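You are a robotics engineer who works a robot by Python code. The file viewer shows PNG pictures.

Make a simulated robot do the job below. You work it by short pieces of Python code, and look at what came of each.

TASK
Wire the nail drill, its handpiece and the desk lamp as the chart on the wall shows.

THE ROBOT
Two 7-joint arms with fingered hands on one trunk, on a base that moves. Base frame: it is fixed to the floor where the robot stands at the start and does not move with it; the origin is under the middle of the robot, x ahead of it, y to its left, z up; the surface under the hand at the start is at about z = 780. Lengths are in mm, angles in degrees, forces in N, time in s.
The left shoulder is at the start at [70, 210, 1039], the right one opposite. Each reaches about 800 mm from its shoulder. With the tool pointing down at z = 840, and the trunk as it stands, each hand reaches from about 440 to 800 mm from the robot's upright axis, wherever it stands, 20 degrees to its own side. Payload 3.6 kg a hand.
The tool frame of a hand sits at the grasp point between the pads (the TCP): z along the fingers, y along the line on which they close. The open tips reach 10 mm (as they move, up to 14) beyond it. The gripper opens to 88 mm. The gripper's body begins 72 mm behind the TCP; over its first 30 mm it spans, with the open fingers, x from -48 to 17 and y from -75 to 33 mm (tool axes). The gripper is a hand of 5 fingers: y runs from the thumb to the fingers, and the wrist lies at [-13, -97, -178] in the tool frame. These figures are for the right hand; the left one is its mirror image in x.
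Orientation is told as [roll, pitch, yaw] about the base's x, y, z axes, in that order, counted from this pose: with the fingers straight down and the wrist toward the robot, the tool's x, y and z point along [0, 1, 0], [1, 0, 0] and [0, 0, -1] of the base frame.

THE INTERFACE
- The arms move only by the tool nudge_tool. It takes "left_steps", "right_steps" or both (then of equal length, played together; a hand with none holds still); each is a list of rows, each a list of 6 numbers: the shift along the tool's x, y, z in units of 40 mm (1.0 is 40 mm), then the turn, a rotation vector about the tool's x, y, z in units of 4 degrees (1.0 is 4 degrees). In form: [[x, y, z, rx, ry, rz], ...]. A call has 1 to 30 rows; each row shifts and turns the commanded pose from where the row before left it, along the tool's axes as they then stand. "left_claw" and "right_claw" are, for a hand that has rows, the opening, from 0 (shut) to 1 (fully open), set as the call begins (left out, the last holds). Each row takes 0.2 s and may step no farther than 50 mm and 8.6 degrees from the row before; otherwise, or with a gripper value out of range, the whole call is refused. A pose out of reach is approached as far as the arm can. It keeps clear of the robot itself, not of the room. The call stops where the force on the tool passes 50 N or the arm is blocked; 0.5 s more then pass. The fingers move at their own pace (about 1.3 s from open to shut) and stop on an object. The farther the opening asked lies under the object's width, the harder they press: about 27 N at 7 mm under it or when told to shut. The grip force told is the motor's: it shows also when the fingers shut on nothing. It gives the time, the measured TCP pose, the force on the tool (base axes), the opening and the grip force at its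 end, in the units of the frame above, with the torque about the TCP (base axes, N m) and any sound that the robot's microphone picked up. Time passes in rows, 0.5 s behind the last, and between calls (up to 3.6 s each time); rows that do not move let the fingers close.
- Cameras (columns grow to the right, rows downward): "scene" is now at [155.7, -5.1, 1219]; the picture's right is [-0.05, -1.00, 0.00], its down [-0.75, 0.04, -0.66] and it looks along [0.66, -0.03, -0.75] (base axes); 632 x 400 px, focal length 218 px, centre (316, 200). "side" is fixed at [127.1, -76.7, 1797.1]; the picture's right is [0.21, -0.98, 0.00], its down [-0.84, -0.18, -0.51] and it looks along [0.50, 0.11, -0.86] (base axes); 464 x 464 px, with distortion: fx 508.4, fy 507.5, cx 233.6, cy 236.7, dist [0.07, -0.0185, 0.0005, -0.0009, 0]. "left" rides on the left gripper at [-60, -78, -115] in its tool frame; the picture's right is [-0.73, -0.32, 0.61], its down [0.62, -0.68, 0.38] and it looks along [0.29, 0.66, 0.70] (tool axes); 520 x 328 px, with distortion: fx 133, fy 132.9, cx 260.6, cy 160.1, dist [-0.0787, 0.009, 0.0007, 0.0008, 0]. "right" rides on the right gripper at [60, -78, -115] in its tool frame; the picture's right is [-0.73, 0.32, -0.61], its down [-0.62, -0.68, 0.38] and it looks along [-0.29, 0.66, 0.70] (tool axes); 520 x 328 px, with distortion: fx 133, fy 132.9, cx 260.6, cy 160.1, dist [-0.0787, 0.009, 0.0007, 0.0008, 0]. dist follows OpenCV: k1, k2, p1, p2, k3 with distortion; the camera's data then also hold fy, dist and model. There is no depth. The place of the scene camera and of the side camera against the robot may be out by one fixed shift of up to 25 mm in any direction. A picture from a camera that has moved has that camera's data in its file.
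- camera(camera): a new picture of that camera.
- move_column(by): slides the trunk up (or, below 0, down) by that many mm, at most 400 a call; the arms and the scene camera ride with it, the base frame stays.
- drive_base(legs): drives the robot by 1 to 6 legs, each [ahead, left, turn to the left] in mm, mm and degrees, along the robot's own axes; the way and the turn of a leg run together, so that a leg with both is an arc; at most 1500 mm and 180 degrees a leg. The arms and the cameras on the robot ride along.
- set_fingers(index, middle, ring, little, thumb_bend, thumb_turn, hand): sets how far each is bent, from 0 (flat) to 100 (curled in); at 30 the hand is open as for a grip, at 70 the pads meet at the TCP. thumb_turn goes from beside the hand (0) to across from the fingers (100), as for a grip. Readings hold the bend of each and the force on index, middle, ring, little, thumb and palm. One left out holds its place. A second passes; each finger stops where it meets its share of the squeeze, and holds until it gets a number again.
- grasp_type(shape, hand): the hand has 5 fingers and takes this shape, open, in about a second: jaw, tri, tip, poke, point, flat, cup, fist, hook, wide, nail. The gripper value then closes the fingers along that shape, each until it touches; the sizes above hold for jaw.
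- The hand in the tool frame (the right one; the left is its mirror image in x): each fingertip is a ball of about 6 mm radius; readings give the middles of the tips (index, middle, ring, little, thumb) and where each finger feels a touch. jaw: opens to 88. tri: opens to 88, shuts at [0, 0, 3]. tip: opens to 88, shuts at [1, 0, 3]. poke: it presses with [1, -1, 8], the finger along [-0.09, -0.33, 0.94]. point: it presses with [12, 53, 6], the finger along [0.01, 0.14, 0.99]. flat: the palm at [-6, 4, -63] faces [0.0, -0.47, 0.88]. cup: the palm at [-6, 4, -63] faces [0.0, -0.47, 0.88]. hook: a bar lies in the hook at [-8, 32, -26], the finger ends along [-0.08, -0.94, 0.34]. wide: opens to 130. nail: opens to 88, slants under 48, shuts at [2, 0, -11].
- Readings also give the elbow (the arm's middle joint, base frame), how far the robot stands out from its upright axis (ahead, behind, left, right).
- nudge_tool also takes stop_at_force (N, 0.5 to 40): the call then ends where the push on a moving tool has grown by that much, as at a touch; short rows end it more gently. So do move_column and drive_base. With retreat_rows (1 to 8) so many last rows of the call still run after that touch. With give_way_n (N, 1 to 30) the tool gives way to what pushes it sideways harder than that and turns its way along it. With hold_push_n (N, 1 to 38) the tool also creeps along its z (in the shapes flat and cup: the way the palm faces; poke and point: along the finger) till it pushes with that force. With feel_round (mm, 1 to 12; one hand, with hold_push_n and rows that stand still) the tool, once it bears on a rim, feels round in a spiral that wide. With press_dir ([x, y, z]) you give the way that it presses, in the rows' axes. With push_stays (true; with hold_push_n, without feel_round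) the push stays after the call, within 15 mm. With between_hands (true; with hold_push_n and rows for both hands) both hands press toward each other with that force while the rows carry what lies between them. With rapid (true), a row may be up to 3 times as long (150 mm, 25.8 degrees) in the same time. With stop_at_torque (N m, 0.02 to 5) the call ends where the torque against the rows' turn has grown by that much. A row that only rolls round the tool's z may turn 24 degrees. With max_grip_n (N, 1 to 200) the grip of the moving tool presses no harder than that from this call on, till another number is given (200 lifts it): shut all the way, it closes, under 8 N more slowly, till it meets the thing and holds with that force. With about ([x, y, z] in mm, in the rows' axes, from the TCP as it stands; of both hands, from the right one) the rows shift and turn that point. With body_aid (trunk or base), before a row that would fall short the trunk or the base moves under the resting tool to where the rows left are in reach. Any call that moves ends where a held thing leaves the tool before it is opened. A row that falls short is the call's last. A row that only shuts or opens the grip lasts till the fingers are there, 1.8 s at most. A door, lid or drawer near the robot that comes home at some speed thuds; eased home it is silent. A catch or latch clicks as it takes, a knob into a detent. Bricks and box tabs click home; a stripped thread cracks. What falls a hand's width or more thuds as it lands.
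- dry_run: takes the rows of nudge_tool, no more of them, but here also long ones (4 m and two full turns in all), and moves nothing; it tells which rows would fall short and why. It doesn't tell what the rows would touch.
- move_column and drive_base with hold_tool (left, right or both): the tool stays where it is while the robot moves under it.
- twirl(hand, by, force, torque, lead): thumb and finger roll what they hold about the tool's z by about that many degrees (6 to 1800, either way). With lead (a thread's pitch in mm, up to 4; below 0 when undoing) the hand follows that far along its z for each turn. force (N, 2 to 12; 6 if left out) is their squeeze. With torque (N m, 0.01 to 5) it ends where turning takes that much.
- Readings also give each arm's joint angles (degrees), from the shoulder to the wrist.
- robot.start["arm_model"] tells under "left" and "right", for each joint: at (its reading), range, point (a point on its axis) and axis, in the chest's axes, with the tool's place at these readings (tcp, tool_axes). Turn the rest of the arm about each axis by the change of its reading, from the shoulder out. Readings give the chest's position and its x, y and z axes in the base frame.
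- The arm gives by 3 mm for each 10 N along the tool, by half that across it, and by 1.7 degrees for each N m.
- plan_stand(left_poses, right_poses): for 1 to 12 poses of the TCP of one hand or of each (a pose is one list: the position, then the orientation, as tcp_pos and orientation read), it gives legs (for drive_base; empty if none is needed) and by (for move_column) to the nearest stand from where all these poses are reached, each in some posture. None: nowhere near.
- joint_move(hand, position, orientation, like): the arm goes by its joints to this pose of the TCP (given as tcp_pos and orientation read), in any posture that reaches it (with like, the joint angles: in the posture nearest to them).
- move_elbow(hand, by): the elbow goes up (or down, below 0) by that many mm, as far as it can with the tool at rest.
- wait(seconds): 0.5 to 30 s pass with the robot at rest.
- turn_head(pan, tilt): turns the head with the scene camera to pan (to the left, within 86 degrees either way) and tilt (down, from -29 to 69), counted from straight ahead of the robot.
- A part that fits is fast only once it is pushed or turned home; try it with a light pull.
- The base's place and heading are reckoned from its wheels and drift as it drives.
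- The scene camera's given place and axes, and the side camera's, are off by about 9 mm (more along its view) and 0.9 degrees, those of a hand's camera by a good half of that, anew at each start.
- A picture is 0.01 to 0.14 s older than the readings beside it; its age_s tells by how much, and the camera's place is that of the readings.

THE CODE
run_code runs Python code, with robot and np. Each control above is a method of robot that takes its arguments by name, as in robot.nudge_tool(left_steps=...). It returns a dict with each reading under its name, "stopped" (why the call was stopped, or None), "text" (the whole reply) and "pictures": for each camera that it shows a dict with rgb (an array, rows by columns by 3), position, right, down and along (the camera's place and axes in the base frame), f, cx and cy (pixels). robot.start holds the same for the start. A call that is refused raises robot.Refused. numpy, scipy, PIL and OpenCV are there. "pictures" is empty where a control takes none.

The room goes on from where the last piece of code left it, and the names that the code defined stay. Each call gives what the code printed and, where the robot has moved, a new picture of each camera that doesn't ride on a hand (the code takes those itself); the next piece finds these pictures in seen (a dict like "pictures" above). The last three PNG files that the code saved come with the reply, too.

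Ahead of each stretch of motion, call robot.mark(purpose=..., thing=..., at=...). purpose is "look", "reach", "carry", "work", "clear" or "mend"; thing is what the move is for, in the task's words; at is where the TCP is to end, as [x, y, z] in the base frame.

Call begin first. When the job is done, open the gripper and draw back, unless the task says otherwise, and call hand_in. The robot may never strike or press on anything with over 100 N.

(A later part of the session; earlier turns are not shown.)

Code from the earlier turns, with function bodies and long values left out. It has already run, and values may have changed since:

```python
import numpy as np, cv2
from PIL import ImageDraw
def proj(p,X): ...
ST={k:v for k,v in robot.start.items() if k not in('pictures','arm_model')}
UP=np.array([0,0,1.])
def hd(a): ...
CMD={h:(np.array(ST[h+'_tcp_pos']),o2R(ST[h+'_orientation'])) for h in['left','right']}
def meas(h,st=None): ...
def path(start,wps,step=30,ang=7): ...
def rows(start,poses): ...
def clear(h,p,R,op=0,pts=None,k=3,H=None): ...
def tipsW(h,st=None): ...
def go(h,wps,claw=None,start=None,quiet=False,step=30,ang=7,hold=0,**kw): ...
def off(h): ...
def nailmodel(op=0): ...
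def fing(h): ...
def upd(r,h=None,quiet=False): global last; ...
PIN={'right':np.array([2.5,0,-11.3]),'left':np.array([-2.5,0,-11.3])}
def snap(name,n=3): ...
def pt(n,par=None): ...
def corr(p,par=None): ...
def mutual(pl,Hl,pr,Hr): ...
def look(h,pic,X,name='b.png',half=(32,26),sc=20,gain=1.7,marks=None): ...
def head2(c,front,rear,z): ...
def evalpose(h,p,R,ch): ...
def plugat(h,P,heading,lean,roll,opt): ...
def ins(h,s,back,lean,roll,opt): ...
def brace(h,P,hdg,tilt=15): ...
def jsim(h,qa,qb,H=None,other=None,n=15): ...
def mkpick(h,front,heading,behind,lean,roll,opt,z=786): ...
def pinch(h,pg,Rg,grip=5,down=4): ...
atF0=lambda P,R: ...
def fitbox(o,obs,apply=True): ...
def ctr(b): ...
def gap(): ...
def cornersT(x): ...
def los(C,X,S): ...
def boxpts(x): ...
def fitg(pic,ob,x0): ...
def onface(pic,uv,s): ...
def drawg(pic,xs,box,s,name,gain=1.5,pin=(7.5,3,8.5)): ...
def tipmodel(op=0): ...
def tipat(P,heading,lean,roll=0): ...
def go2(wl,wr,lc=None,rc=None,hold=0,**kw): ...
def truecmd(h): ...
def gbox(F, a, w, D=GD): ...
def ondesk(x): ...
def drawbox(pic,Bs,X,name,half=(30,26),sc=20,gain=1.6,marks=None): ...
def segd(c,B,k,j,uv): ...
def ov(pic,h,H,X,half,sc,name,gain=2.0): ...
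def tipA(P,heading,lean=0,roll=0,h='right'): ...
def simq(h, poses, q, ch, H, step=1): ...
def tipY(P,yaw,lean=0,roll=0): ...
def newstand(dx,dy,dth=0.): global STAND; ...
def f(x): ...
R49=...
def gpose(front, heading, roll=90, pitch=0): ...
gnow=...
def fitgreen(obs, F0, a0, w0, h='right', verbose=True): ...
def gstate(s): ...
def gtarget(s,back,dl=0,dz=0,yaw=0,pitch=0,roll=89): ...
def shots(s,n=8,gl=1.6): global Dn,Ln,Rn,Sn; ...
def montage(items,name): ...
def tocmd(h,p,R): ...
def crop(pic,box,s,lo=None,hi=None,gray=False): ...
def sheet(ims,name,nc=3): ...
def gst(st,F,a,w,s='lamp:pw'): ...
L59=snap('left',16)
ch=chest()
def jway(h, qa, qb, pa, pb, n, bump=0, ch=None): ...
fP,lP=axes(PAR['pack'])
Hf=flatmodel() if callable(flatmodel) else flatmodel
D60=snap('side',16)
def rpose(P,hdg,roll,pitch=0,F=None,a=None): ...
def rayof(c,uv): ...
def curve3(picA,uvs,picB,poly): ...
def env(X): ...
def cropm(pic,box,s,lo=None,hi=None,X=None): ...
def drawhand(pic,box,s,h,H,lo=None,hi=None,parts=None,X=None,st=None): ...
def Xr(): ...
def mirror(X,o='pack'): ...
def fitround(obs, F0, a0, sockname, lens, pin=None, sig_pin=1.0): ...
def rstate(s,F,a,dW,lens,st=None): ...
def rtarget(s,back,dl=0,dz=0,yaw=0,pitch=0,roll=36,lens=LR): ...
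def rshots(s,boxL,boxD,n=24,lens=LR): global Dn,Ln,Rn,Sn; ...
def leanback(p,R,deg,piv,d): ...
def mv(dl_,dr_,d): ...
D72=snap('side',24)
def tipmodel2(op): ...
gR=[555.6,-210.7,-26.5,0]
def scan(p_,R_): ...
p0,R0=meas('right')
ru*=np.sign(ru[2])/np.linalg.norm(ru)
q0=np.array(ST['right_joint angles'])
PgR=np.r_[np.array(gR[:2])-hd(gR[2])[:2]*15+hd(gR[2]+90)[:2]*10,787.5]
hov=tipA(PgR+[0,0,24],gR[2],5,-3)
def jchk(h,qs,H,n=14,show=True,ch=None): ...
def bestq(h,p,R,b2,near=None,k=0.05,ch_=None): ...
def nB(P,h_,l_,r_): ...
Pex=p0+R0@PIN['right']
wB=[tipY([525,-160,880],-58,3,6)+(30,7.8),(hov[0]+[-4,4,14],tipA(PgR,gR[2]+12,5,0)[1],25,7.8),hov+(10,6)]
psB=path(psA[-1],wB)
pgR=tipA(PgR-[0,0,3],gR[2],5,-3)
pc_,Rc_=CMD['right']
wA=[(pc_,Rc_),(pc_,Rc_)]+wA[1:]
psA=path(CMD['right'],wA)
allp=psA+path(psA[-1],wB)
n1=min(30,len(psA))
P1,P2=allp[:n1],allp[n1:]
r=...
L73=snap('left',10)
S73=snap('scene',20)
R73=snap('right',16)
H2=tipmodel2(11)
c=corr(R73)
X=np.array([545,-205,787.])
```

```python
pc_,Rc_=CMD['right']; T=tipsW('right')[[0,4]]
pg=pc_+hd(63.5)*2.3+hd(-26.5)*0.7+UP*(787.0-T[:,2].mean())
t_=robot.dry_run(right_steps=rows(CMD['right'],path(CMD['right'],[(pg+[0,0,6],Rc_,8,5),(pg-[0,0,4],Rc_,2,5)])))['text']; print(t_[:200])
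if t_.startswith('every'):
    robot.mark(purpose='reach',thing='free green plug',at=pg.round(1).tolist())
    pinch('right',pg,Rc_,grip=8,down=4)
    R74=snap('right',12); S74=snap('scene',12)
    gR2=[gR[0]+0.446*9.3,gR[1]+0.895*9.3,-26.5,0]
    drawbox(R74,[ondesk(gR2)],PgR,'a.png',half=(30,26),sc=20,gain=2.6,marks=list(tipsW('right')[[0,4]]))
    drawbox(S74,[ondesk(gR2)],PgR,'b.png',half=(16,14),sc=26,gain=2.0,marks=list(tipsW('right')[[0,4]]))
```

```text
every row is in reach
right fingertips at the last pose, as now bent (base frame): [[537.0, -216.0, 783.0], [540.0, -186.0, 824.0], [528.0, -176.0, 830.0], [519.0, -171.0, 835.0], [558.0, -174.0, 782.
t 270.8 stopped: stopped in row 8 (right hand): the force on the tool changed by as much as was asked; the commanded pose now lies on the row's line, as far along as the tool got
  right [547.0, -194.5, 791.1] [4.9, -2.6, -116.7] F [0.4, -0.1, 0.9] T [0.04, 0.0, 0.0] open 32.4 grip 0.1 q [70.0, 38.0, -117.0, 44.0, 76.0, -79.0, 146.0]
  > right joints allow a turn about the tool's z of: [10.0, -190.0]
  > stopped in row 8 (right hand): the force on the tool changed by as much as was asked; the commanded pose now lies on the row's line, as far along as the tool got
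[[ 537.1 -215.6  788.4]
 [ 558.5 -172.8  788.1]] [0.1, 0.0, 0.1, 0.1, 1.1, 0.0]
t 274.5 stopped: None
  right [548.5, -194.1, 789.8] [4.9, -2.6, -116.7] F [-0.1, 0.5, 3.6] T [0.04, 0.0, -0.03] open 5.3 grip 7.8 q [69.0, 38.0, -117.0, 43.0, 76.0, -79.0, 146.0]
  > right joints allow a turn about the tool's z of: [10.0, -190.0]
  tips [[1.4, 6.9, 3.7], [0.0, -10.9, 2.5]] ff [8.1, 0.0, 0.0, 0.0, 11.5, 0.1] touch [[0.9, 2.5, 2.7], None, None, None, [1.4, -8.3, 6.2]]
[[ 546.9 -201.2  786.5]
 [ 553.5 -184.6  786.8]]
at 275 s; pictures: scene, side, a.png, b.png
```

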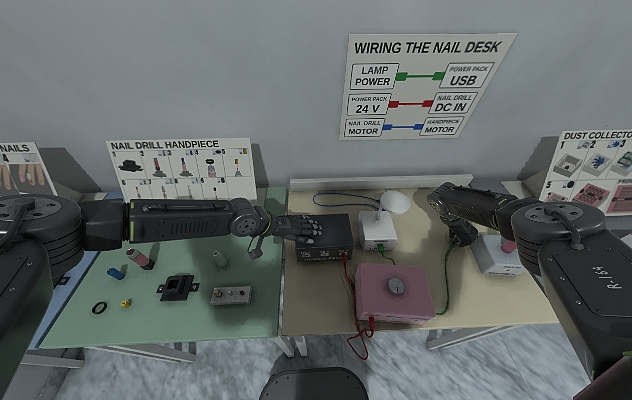

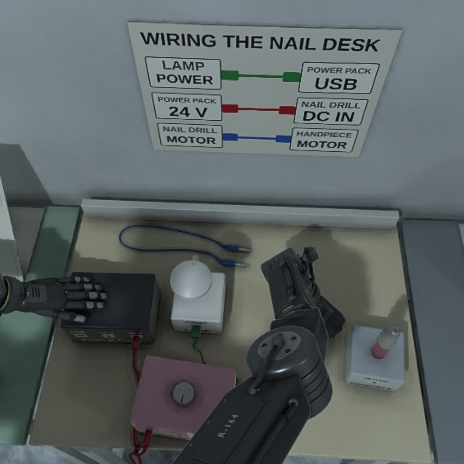

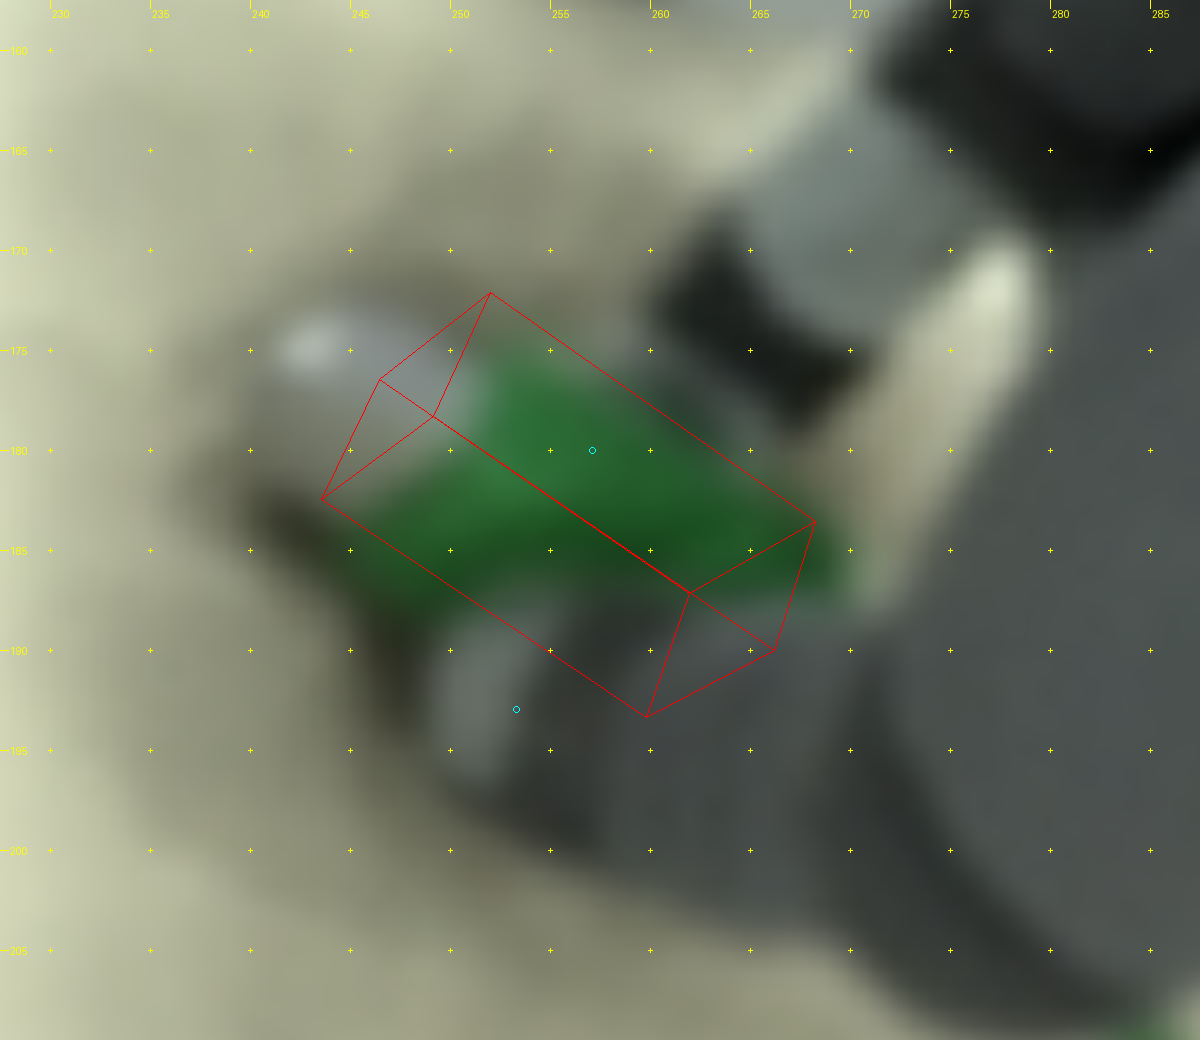

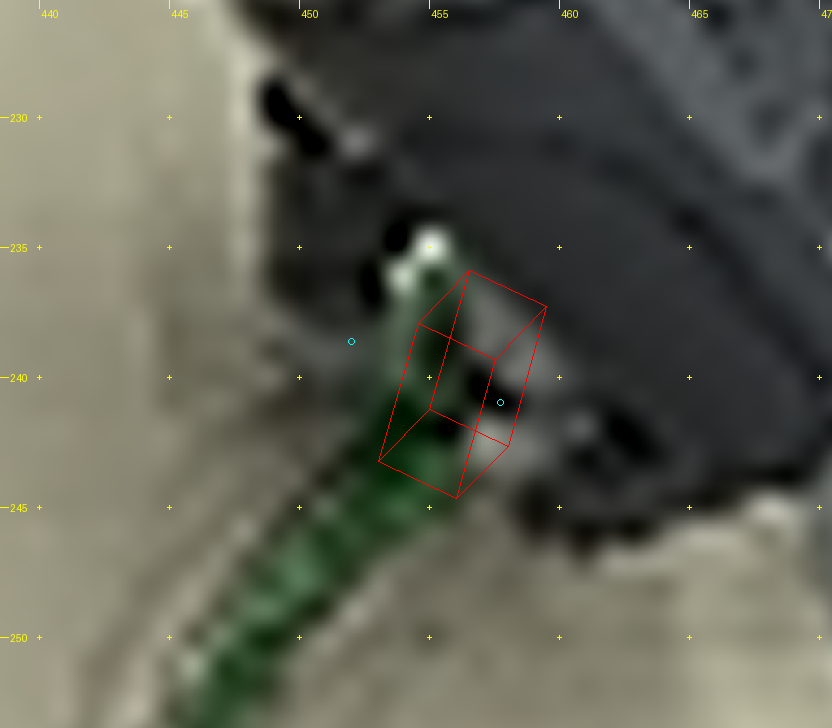

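```python
sheet([cropm(k,(235,160,280,205),20,10,150,[meas('right',k['st'])[0]+meas('right',k['st'])[1]@np.array(k['st']['right_fingertips'])[i] for i in (0,4)]) for k in (R49,R74)],'a.png',2)
p_,R_=meas('right'); F0=R_.T@(np.r_[gR2[:2],786.75]-p_); a0=R_.T@hd(-26.5); w0=R_.T@hd(63.5); print(F0.round(1),a0.round(2),w0.round(2))
```

```text
[13.4  2.2  4.3] [ 1.   -0.    0.09] [ 0.   -1.   -0.05]
at 275 s; pictures: a.png
```

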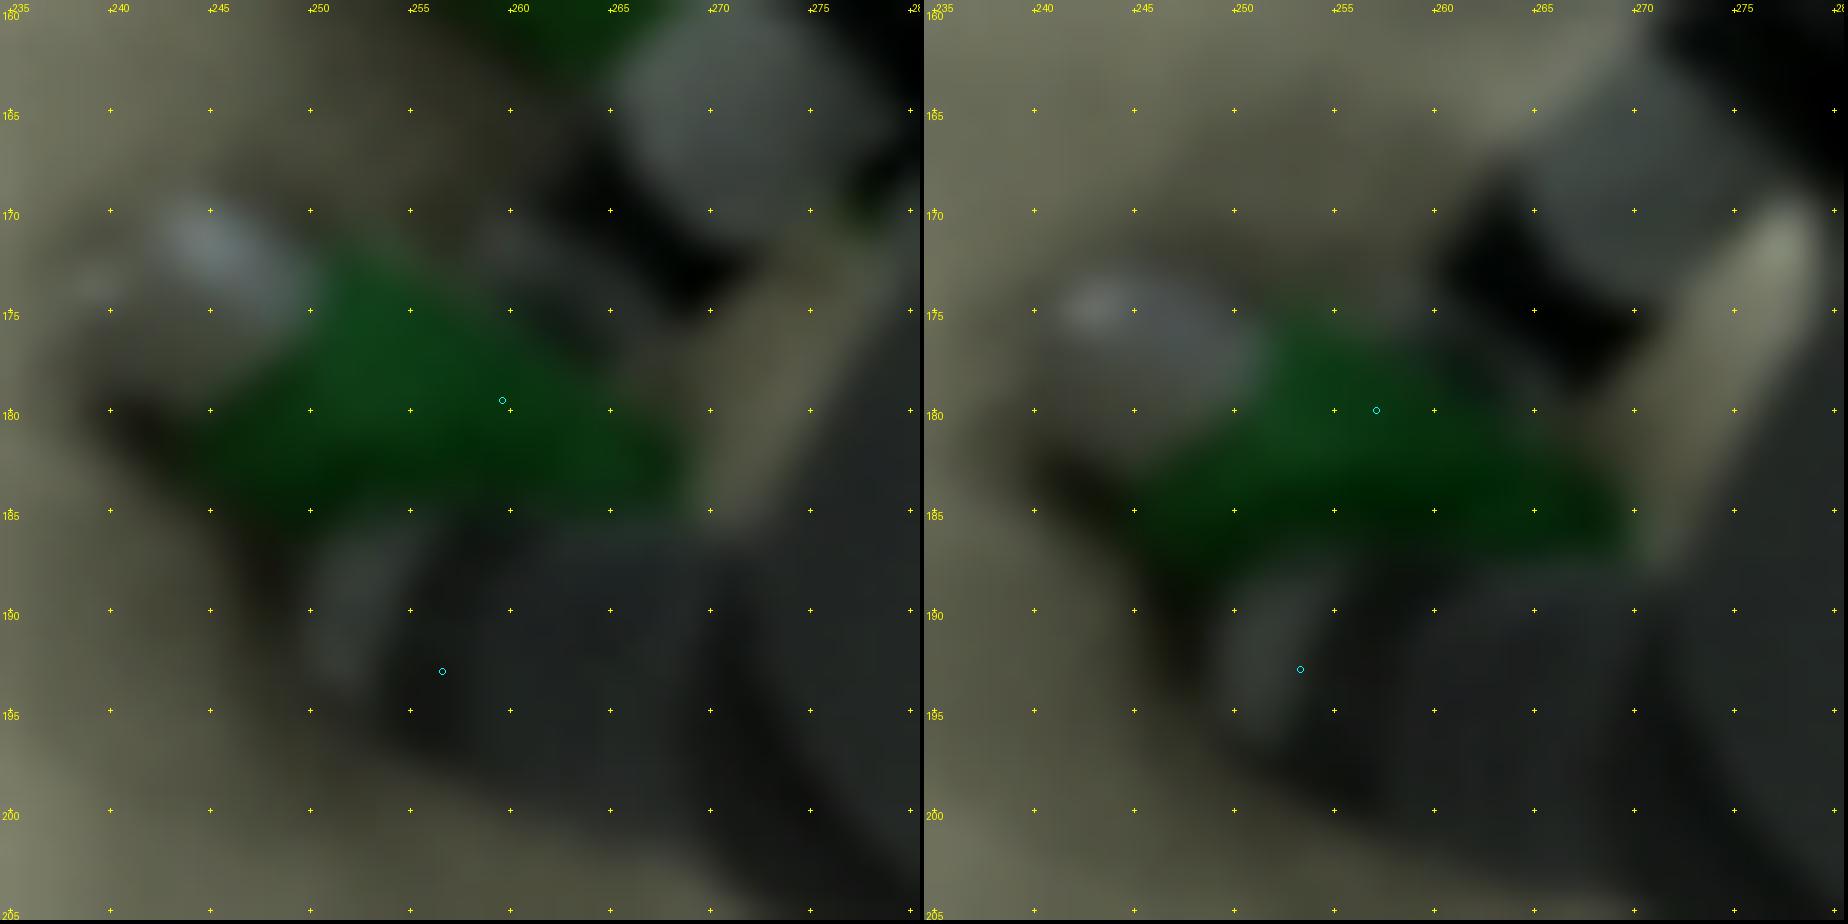

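```python
Fg=np.array([12.9,-2.0,4.6]); ag=a0.copy(); wg=w0.copy()
CMD['right']=(truecmd('right'),CMD['right'][1]); p_,R_=meas('right'); Hg=tipmodel2(-3)
preU=gtarget('pack:usb',7,dz=3,roll=86)
def trial(wr):
    ps=path(CMD['right'],wr); print(len(ps))
    cl=[clear('right',*x,H=Hg,k=1)[0]+(k,) for k,x in enumerate(ps)]; print(sorted(cl[5:])[:4]); print(min(mutual(meas('left'),Hf,x,Hg)+(k,) for k,x in enumerate(ps)))
    simq('right',ps,np.array(ST['right_joint angles']),ch,Hg,5); return ps
wr=[(p_+[0,2,24],R_,8,5),gpose([520,-125,842],-8,22)+(26,6),gpose([468,-40,890],6,34)+(26,6),gpose([442,60,940],10,36)+(26,6),gpose([428,190,925],10,52)+(26,6),gpose([405,275,880],10,78)+(24,6),preU+(14,4)]
ps=trial(wr)
print(robot.dry_run(right_steps=rows(CMD['right'],ps[1::2]+[preU,gtarget('pack:usb',-12,roll=86)]))['text'][:300])
```

```text
35
[(3, 'drill', 'flange', 34), (12, 'head', 'palm', 21), (13, 'head', 'palm', 20), (13, 'r2', 'palm', 33)]
(22, 'thumb', 'thumb', 29)
margin 5 hand clearance (3, 'drill', 'flange', 34)
[[  77   34 -137   45   92  -72  147]
 [  83   49 -126   70   78  -73  151]
 [  81   67 -111   98   69  -69  145]
 [  97   66 -122  115   75  -67  148]
 [  99   54 -121  119   80  -63  160]
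 [  87   45 -114  114   79  -50  165]
 [  58   43  -94  104   79  -34  150]]
every row is in reach
right fingertips at the last pose, as now bent (base frame): [[407.0, 282.0, 812.0], [404.0, 230.0, 826.0], [391.0, 223.0, 828.0], [381.0, 218.0, 830.0], [406.0, 282.0, 829.0]]
at 275 s; pictures: scene, side
```

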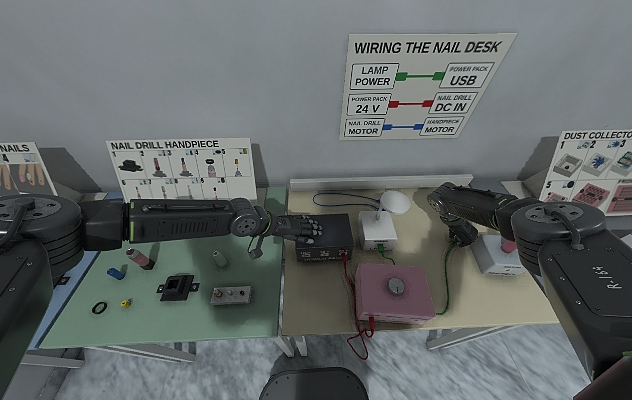

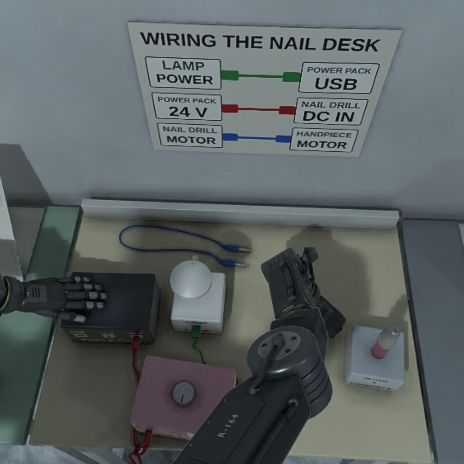

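```python
for roll in (89,86,83,80):
    o=[]
    for yaw in (0,-5,-11):
        o.append([clear('right',*gtarget('pack:usb',b,yaw=yaw,roll=roll),H=Hg,k=1)[0][::2] for b in (3,-9)])
    print(roll,o)
H3={k:Hg[k] for k in ('flange','wrist','palm')}
sheet([drawhand(D60,(255,295,345,385),9,'right',H3,10,200),drawhand(L59,(205,15,305,105),9,'right',H3,5,170)],'a.png',2)
```

```text
89 [[(-7, 'flange'), (-3, 'flange')], [(-5, 'flange'), (-4, 'flange')], [(-2, 'flange'), (-1, 'flange')]]
86 [[(1, 'flange'), (2, 'index')], [(3, 'flange'), (3, 'flange')], [(5, 'flange'), (6, 'flange')]]
83 [[(8, 'flange'), (2, 'index')], [(10, 'flange'), (8, 'index')], [(13, 'flange'), (8, 'index')]]
80 [[(11, 'palm'), (2, 'index')], [(13, 'palm'), (8, 'index')], [(18, 'palm'), (9, 'index')]]
at 275 s; pictures: a.png
```

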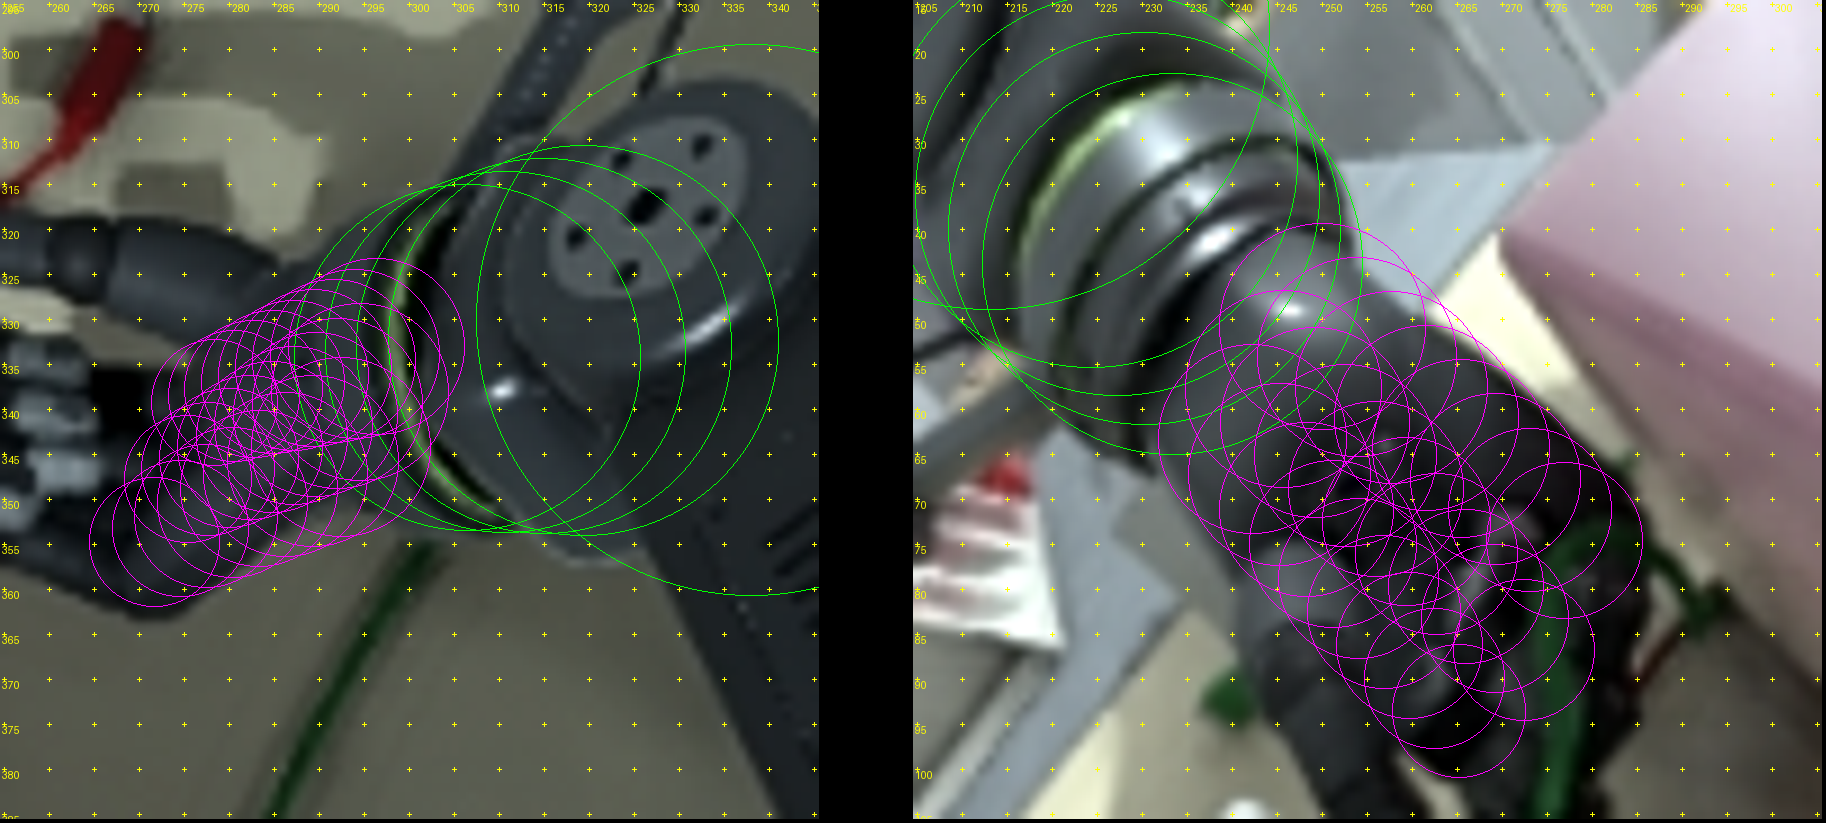

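```python
preU=gtarget('pack:usb',9,dz=4,roll=83,yaw=-2)
wr=[(p_+[0,2,24],R_,8,5),gpose([518,-125,842],-8,22)+(28,7),gpose([462,-42,888],5,33)+(28,7),gpose([430,58,938],8,35)+(28,7),gpose([422,190,925],9,52)+(28,7),gpose([402,275,880],9,77)+(26,7),preU+(14,4)]
ps=trial(wr); n1=len(path(CMD['right'],wr[:-1])); print(n1)
robot.mark(purpose='carry',thing='green plug to the power pack USB socket',at=preU[0].round(1).tolist())
r=go('right',wr[:-1],claw=0.0,max_grip_n=20); fing('right')
R75=snap('right',10); L75=snap('left',10); D75=snap('side',8); S75=snap('scene',8)
p,R=meas('right'); Xc=p+R@Fg
drawbox(R75,[gnow()],Xc,'a.png',gain=1.8,half=(28,22),sc=18); drawbox(L75,[gnow()],Xc,'b.png',half=(50,45),sc=10,gain=1.6)
sheet([crop(D75,(60,290,300,463),4,0,180),crop(S75,(290,215,470,345),5,0,180)],'c.png',2)
```

```text
32
[(11, 'drill', 'flange', 31), (16, 'r2', 'palm', 30), (21, 'pack', 'index', 27), (21, 'pack', 'index', 28)]
(24, 'thumb', 'thumb', 26)
margin 5 hand clearance (11, 'drill', 'flange', 31)
[[  77   34 -137   45   92  -72  147]
 [  83   49 -127   70   78  -73  152]
 [  75   69 -103  101   67  -72  145]
 [  92   66 -115  119   72  -72  154]
 [  92   52 -115  120   77  -63  165]
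 [  58   45  -88  111   71  -49  159]
 [  46   41  -85   99   76  -35  144]]
27
t 280.5 stopped: None
  right [388.2, 269.1, 878.6] [3.7, 74.6, -82.1] F [-1.0, -0.6, 0.5] T [0.03, 0.03, -0.02] open 2.6 grip 19.8 q [66.0, 42.0, -103.0, 108.0, 75.0, -32.0, 160.0]
  > right joints allow a turn about the tool's z of: [110.0, -90.0]
  tips [[5.7, -20.0, -10.2], [-5.2, 8.1, -5.4]] ff [0.0, 0.1, 0.1, 0.1, 0.1, 0.0] touch None
at 281 s; pictures: scene, side, a.png, b.png, c.png
```

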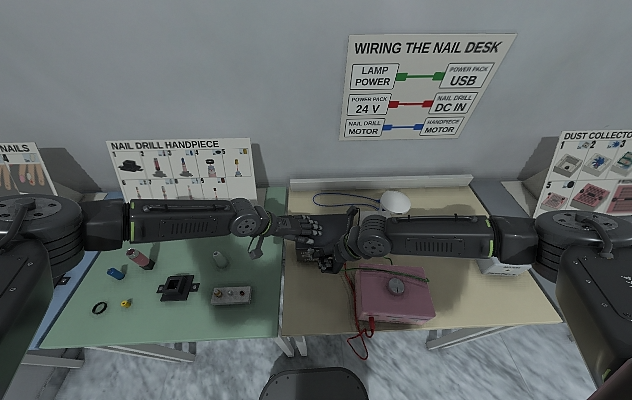

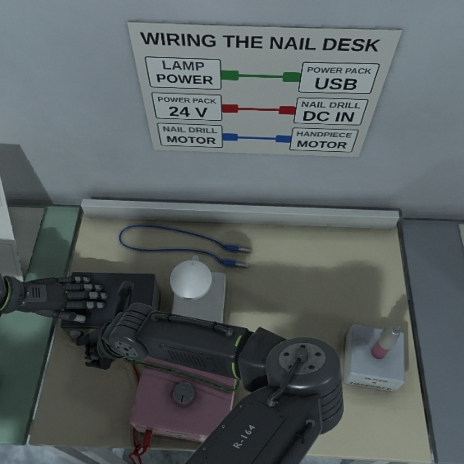

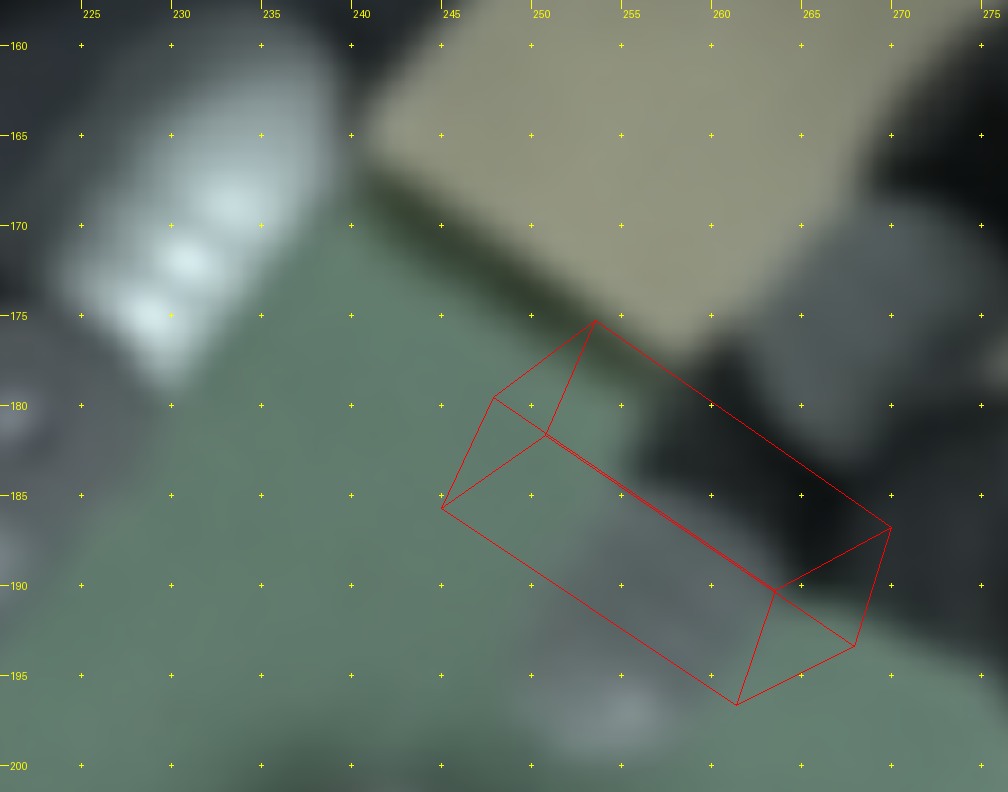

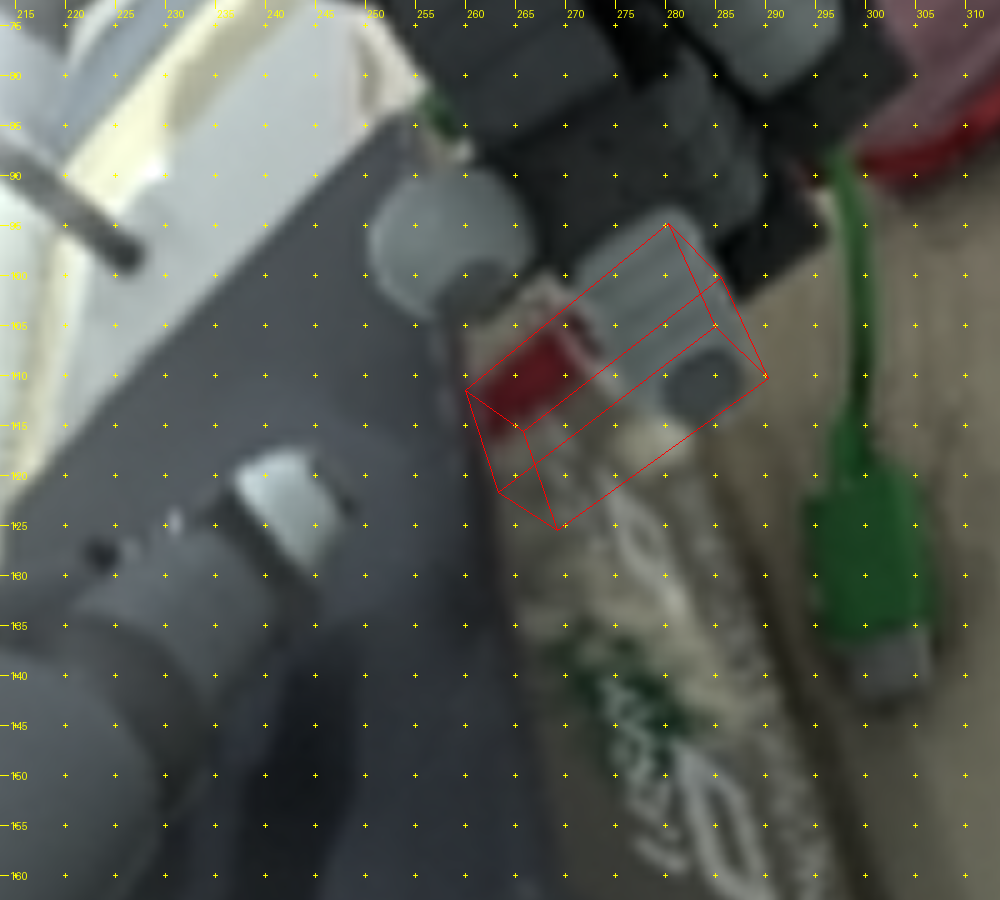

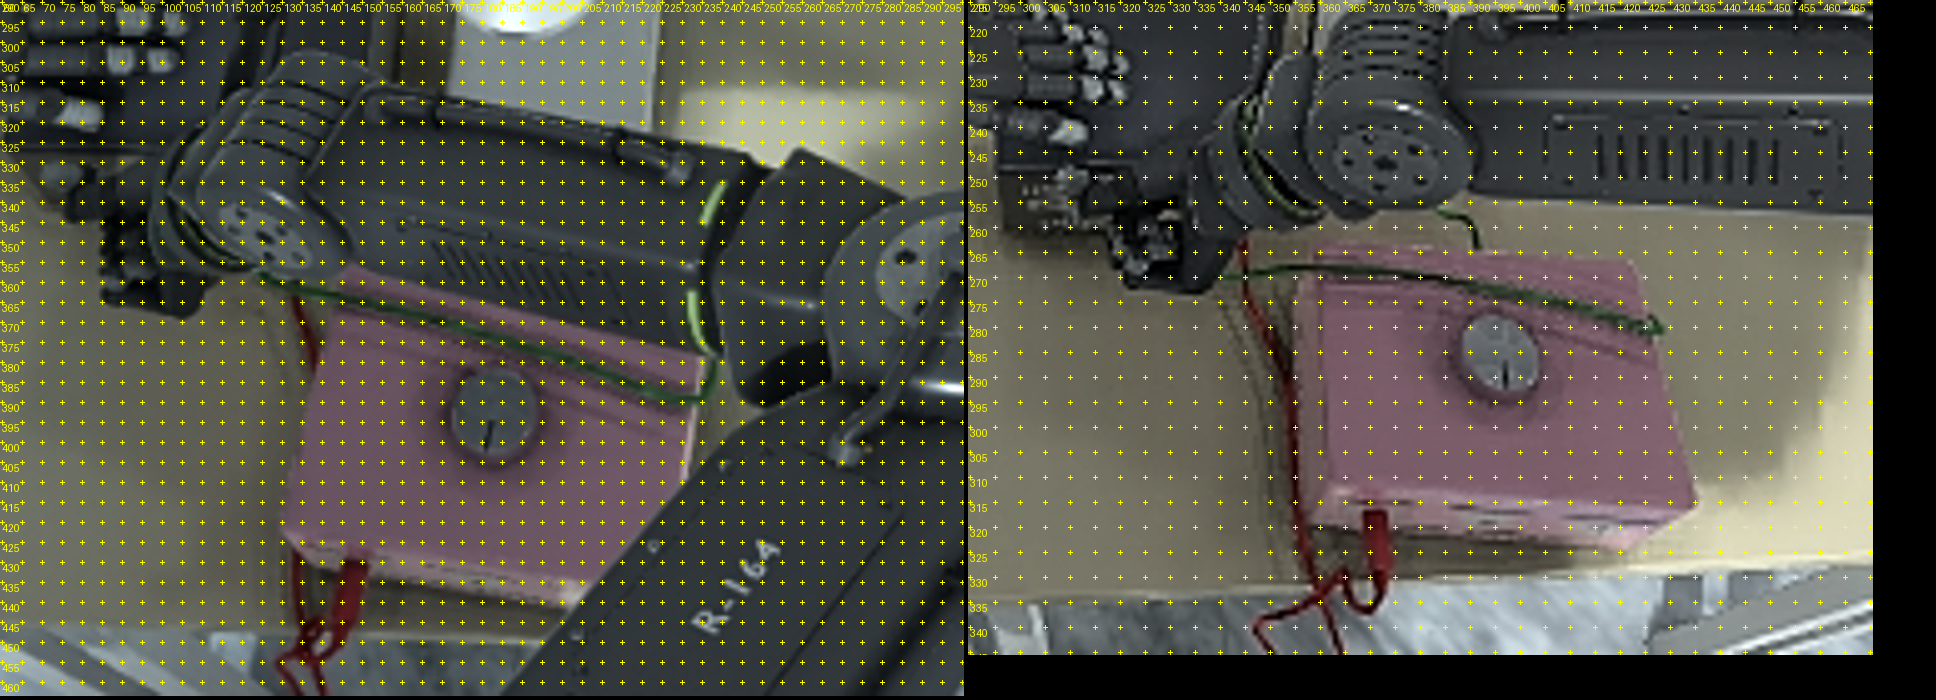

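```python
print([l_ for l_ in r['text'].split('\n') if 'heard' in l_])
D75=snap('side',20); S75=snap('scene',20); L75=snap('left',16); R75=snap('right',12)
def boxes(pic,box,s,lo,hi):
    im=crop(pic,box,s,lo,hi); d=ImageDraw.Draw(im); c=corr(pic)
    for o in ('pack','lamp','drill','hp'):
        for lv in 'tb':
            uv=(proj(c,[pt(o+'.'+lv+k) for k in('FL','FR','BR','BL','FL')])-box[:2]+.5)*s; d.line([tuple(x) for x in uv],fill='cyan' if lv=='t' else 'blue')
    return im
sheet([boxes(D72,(120,250,260,463),6,0,200),boxes(D75,(120,250,260,463),6,0,200)],'a.png',2)
sheet([crop(L75,(235,30,345,160),7,0,170),crop(R75,(150,20,300,200),6,0,200)],'b.png',2)
sheet([boxes(S73,(335,185,450,345),7,0,200),boxes(S75,(335,185,450,345),7,0,200)],'c.png',2)
```

```text
[]
at 281 s; pictures: a.png, b.png, c.png
```

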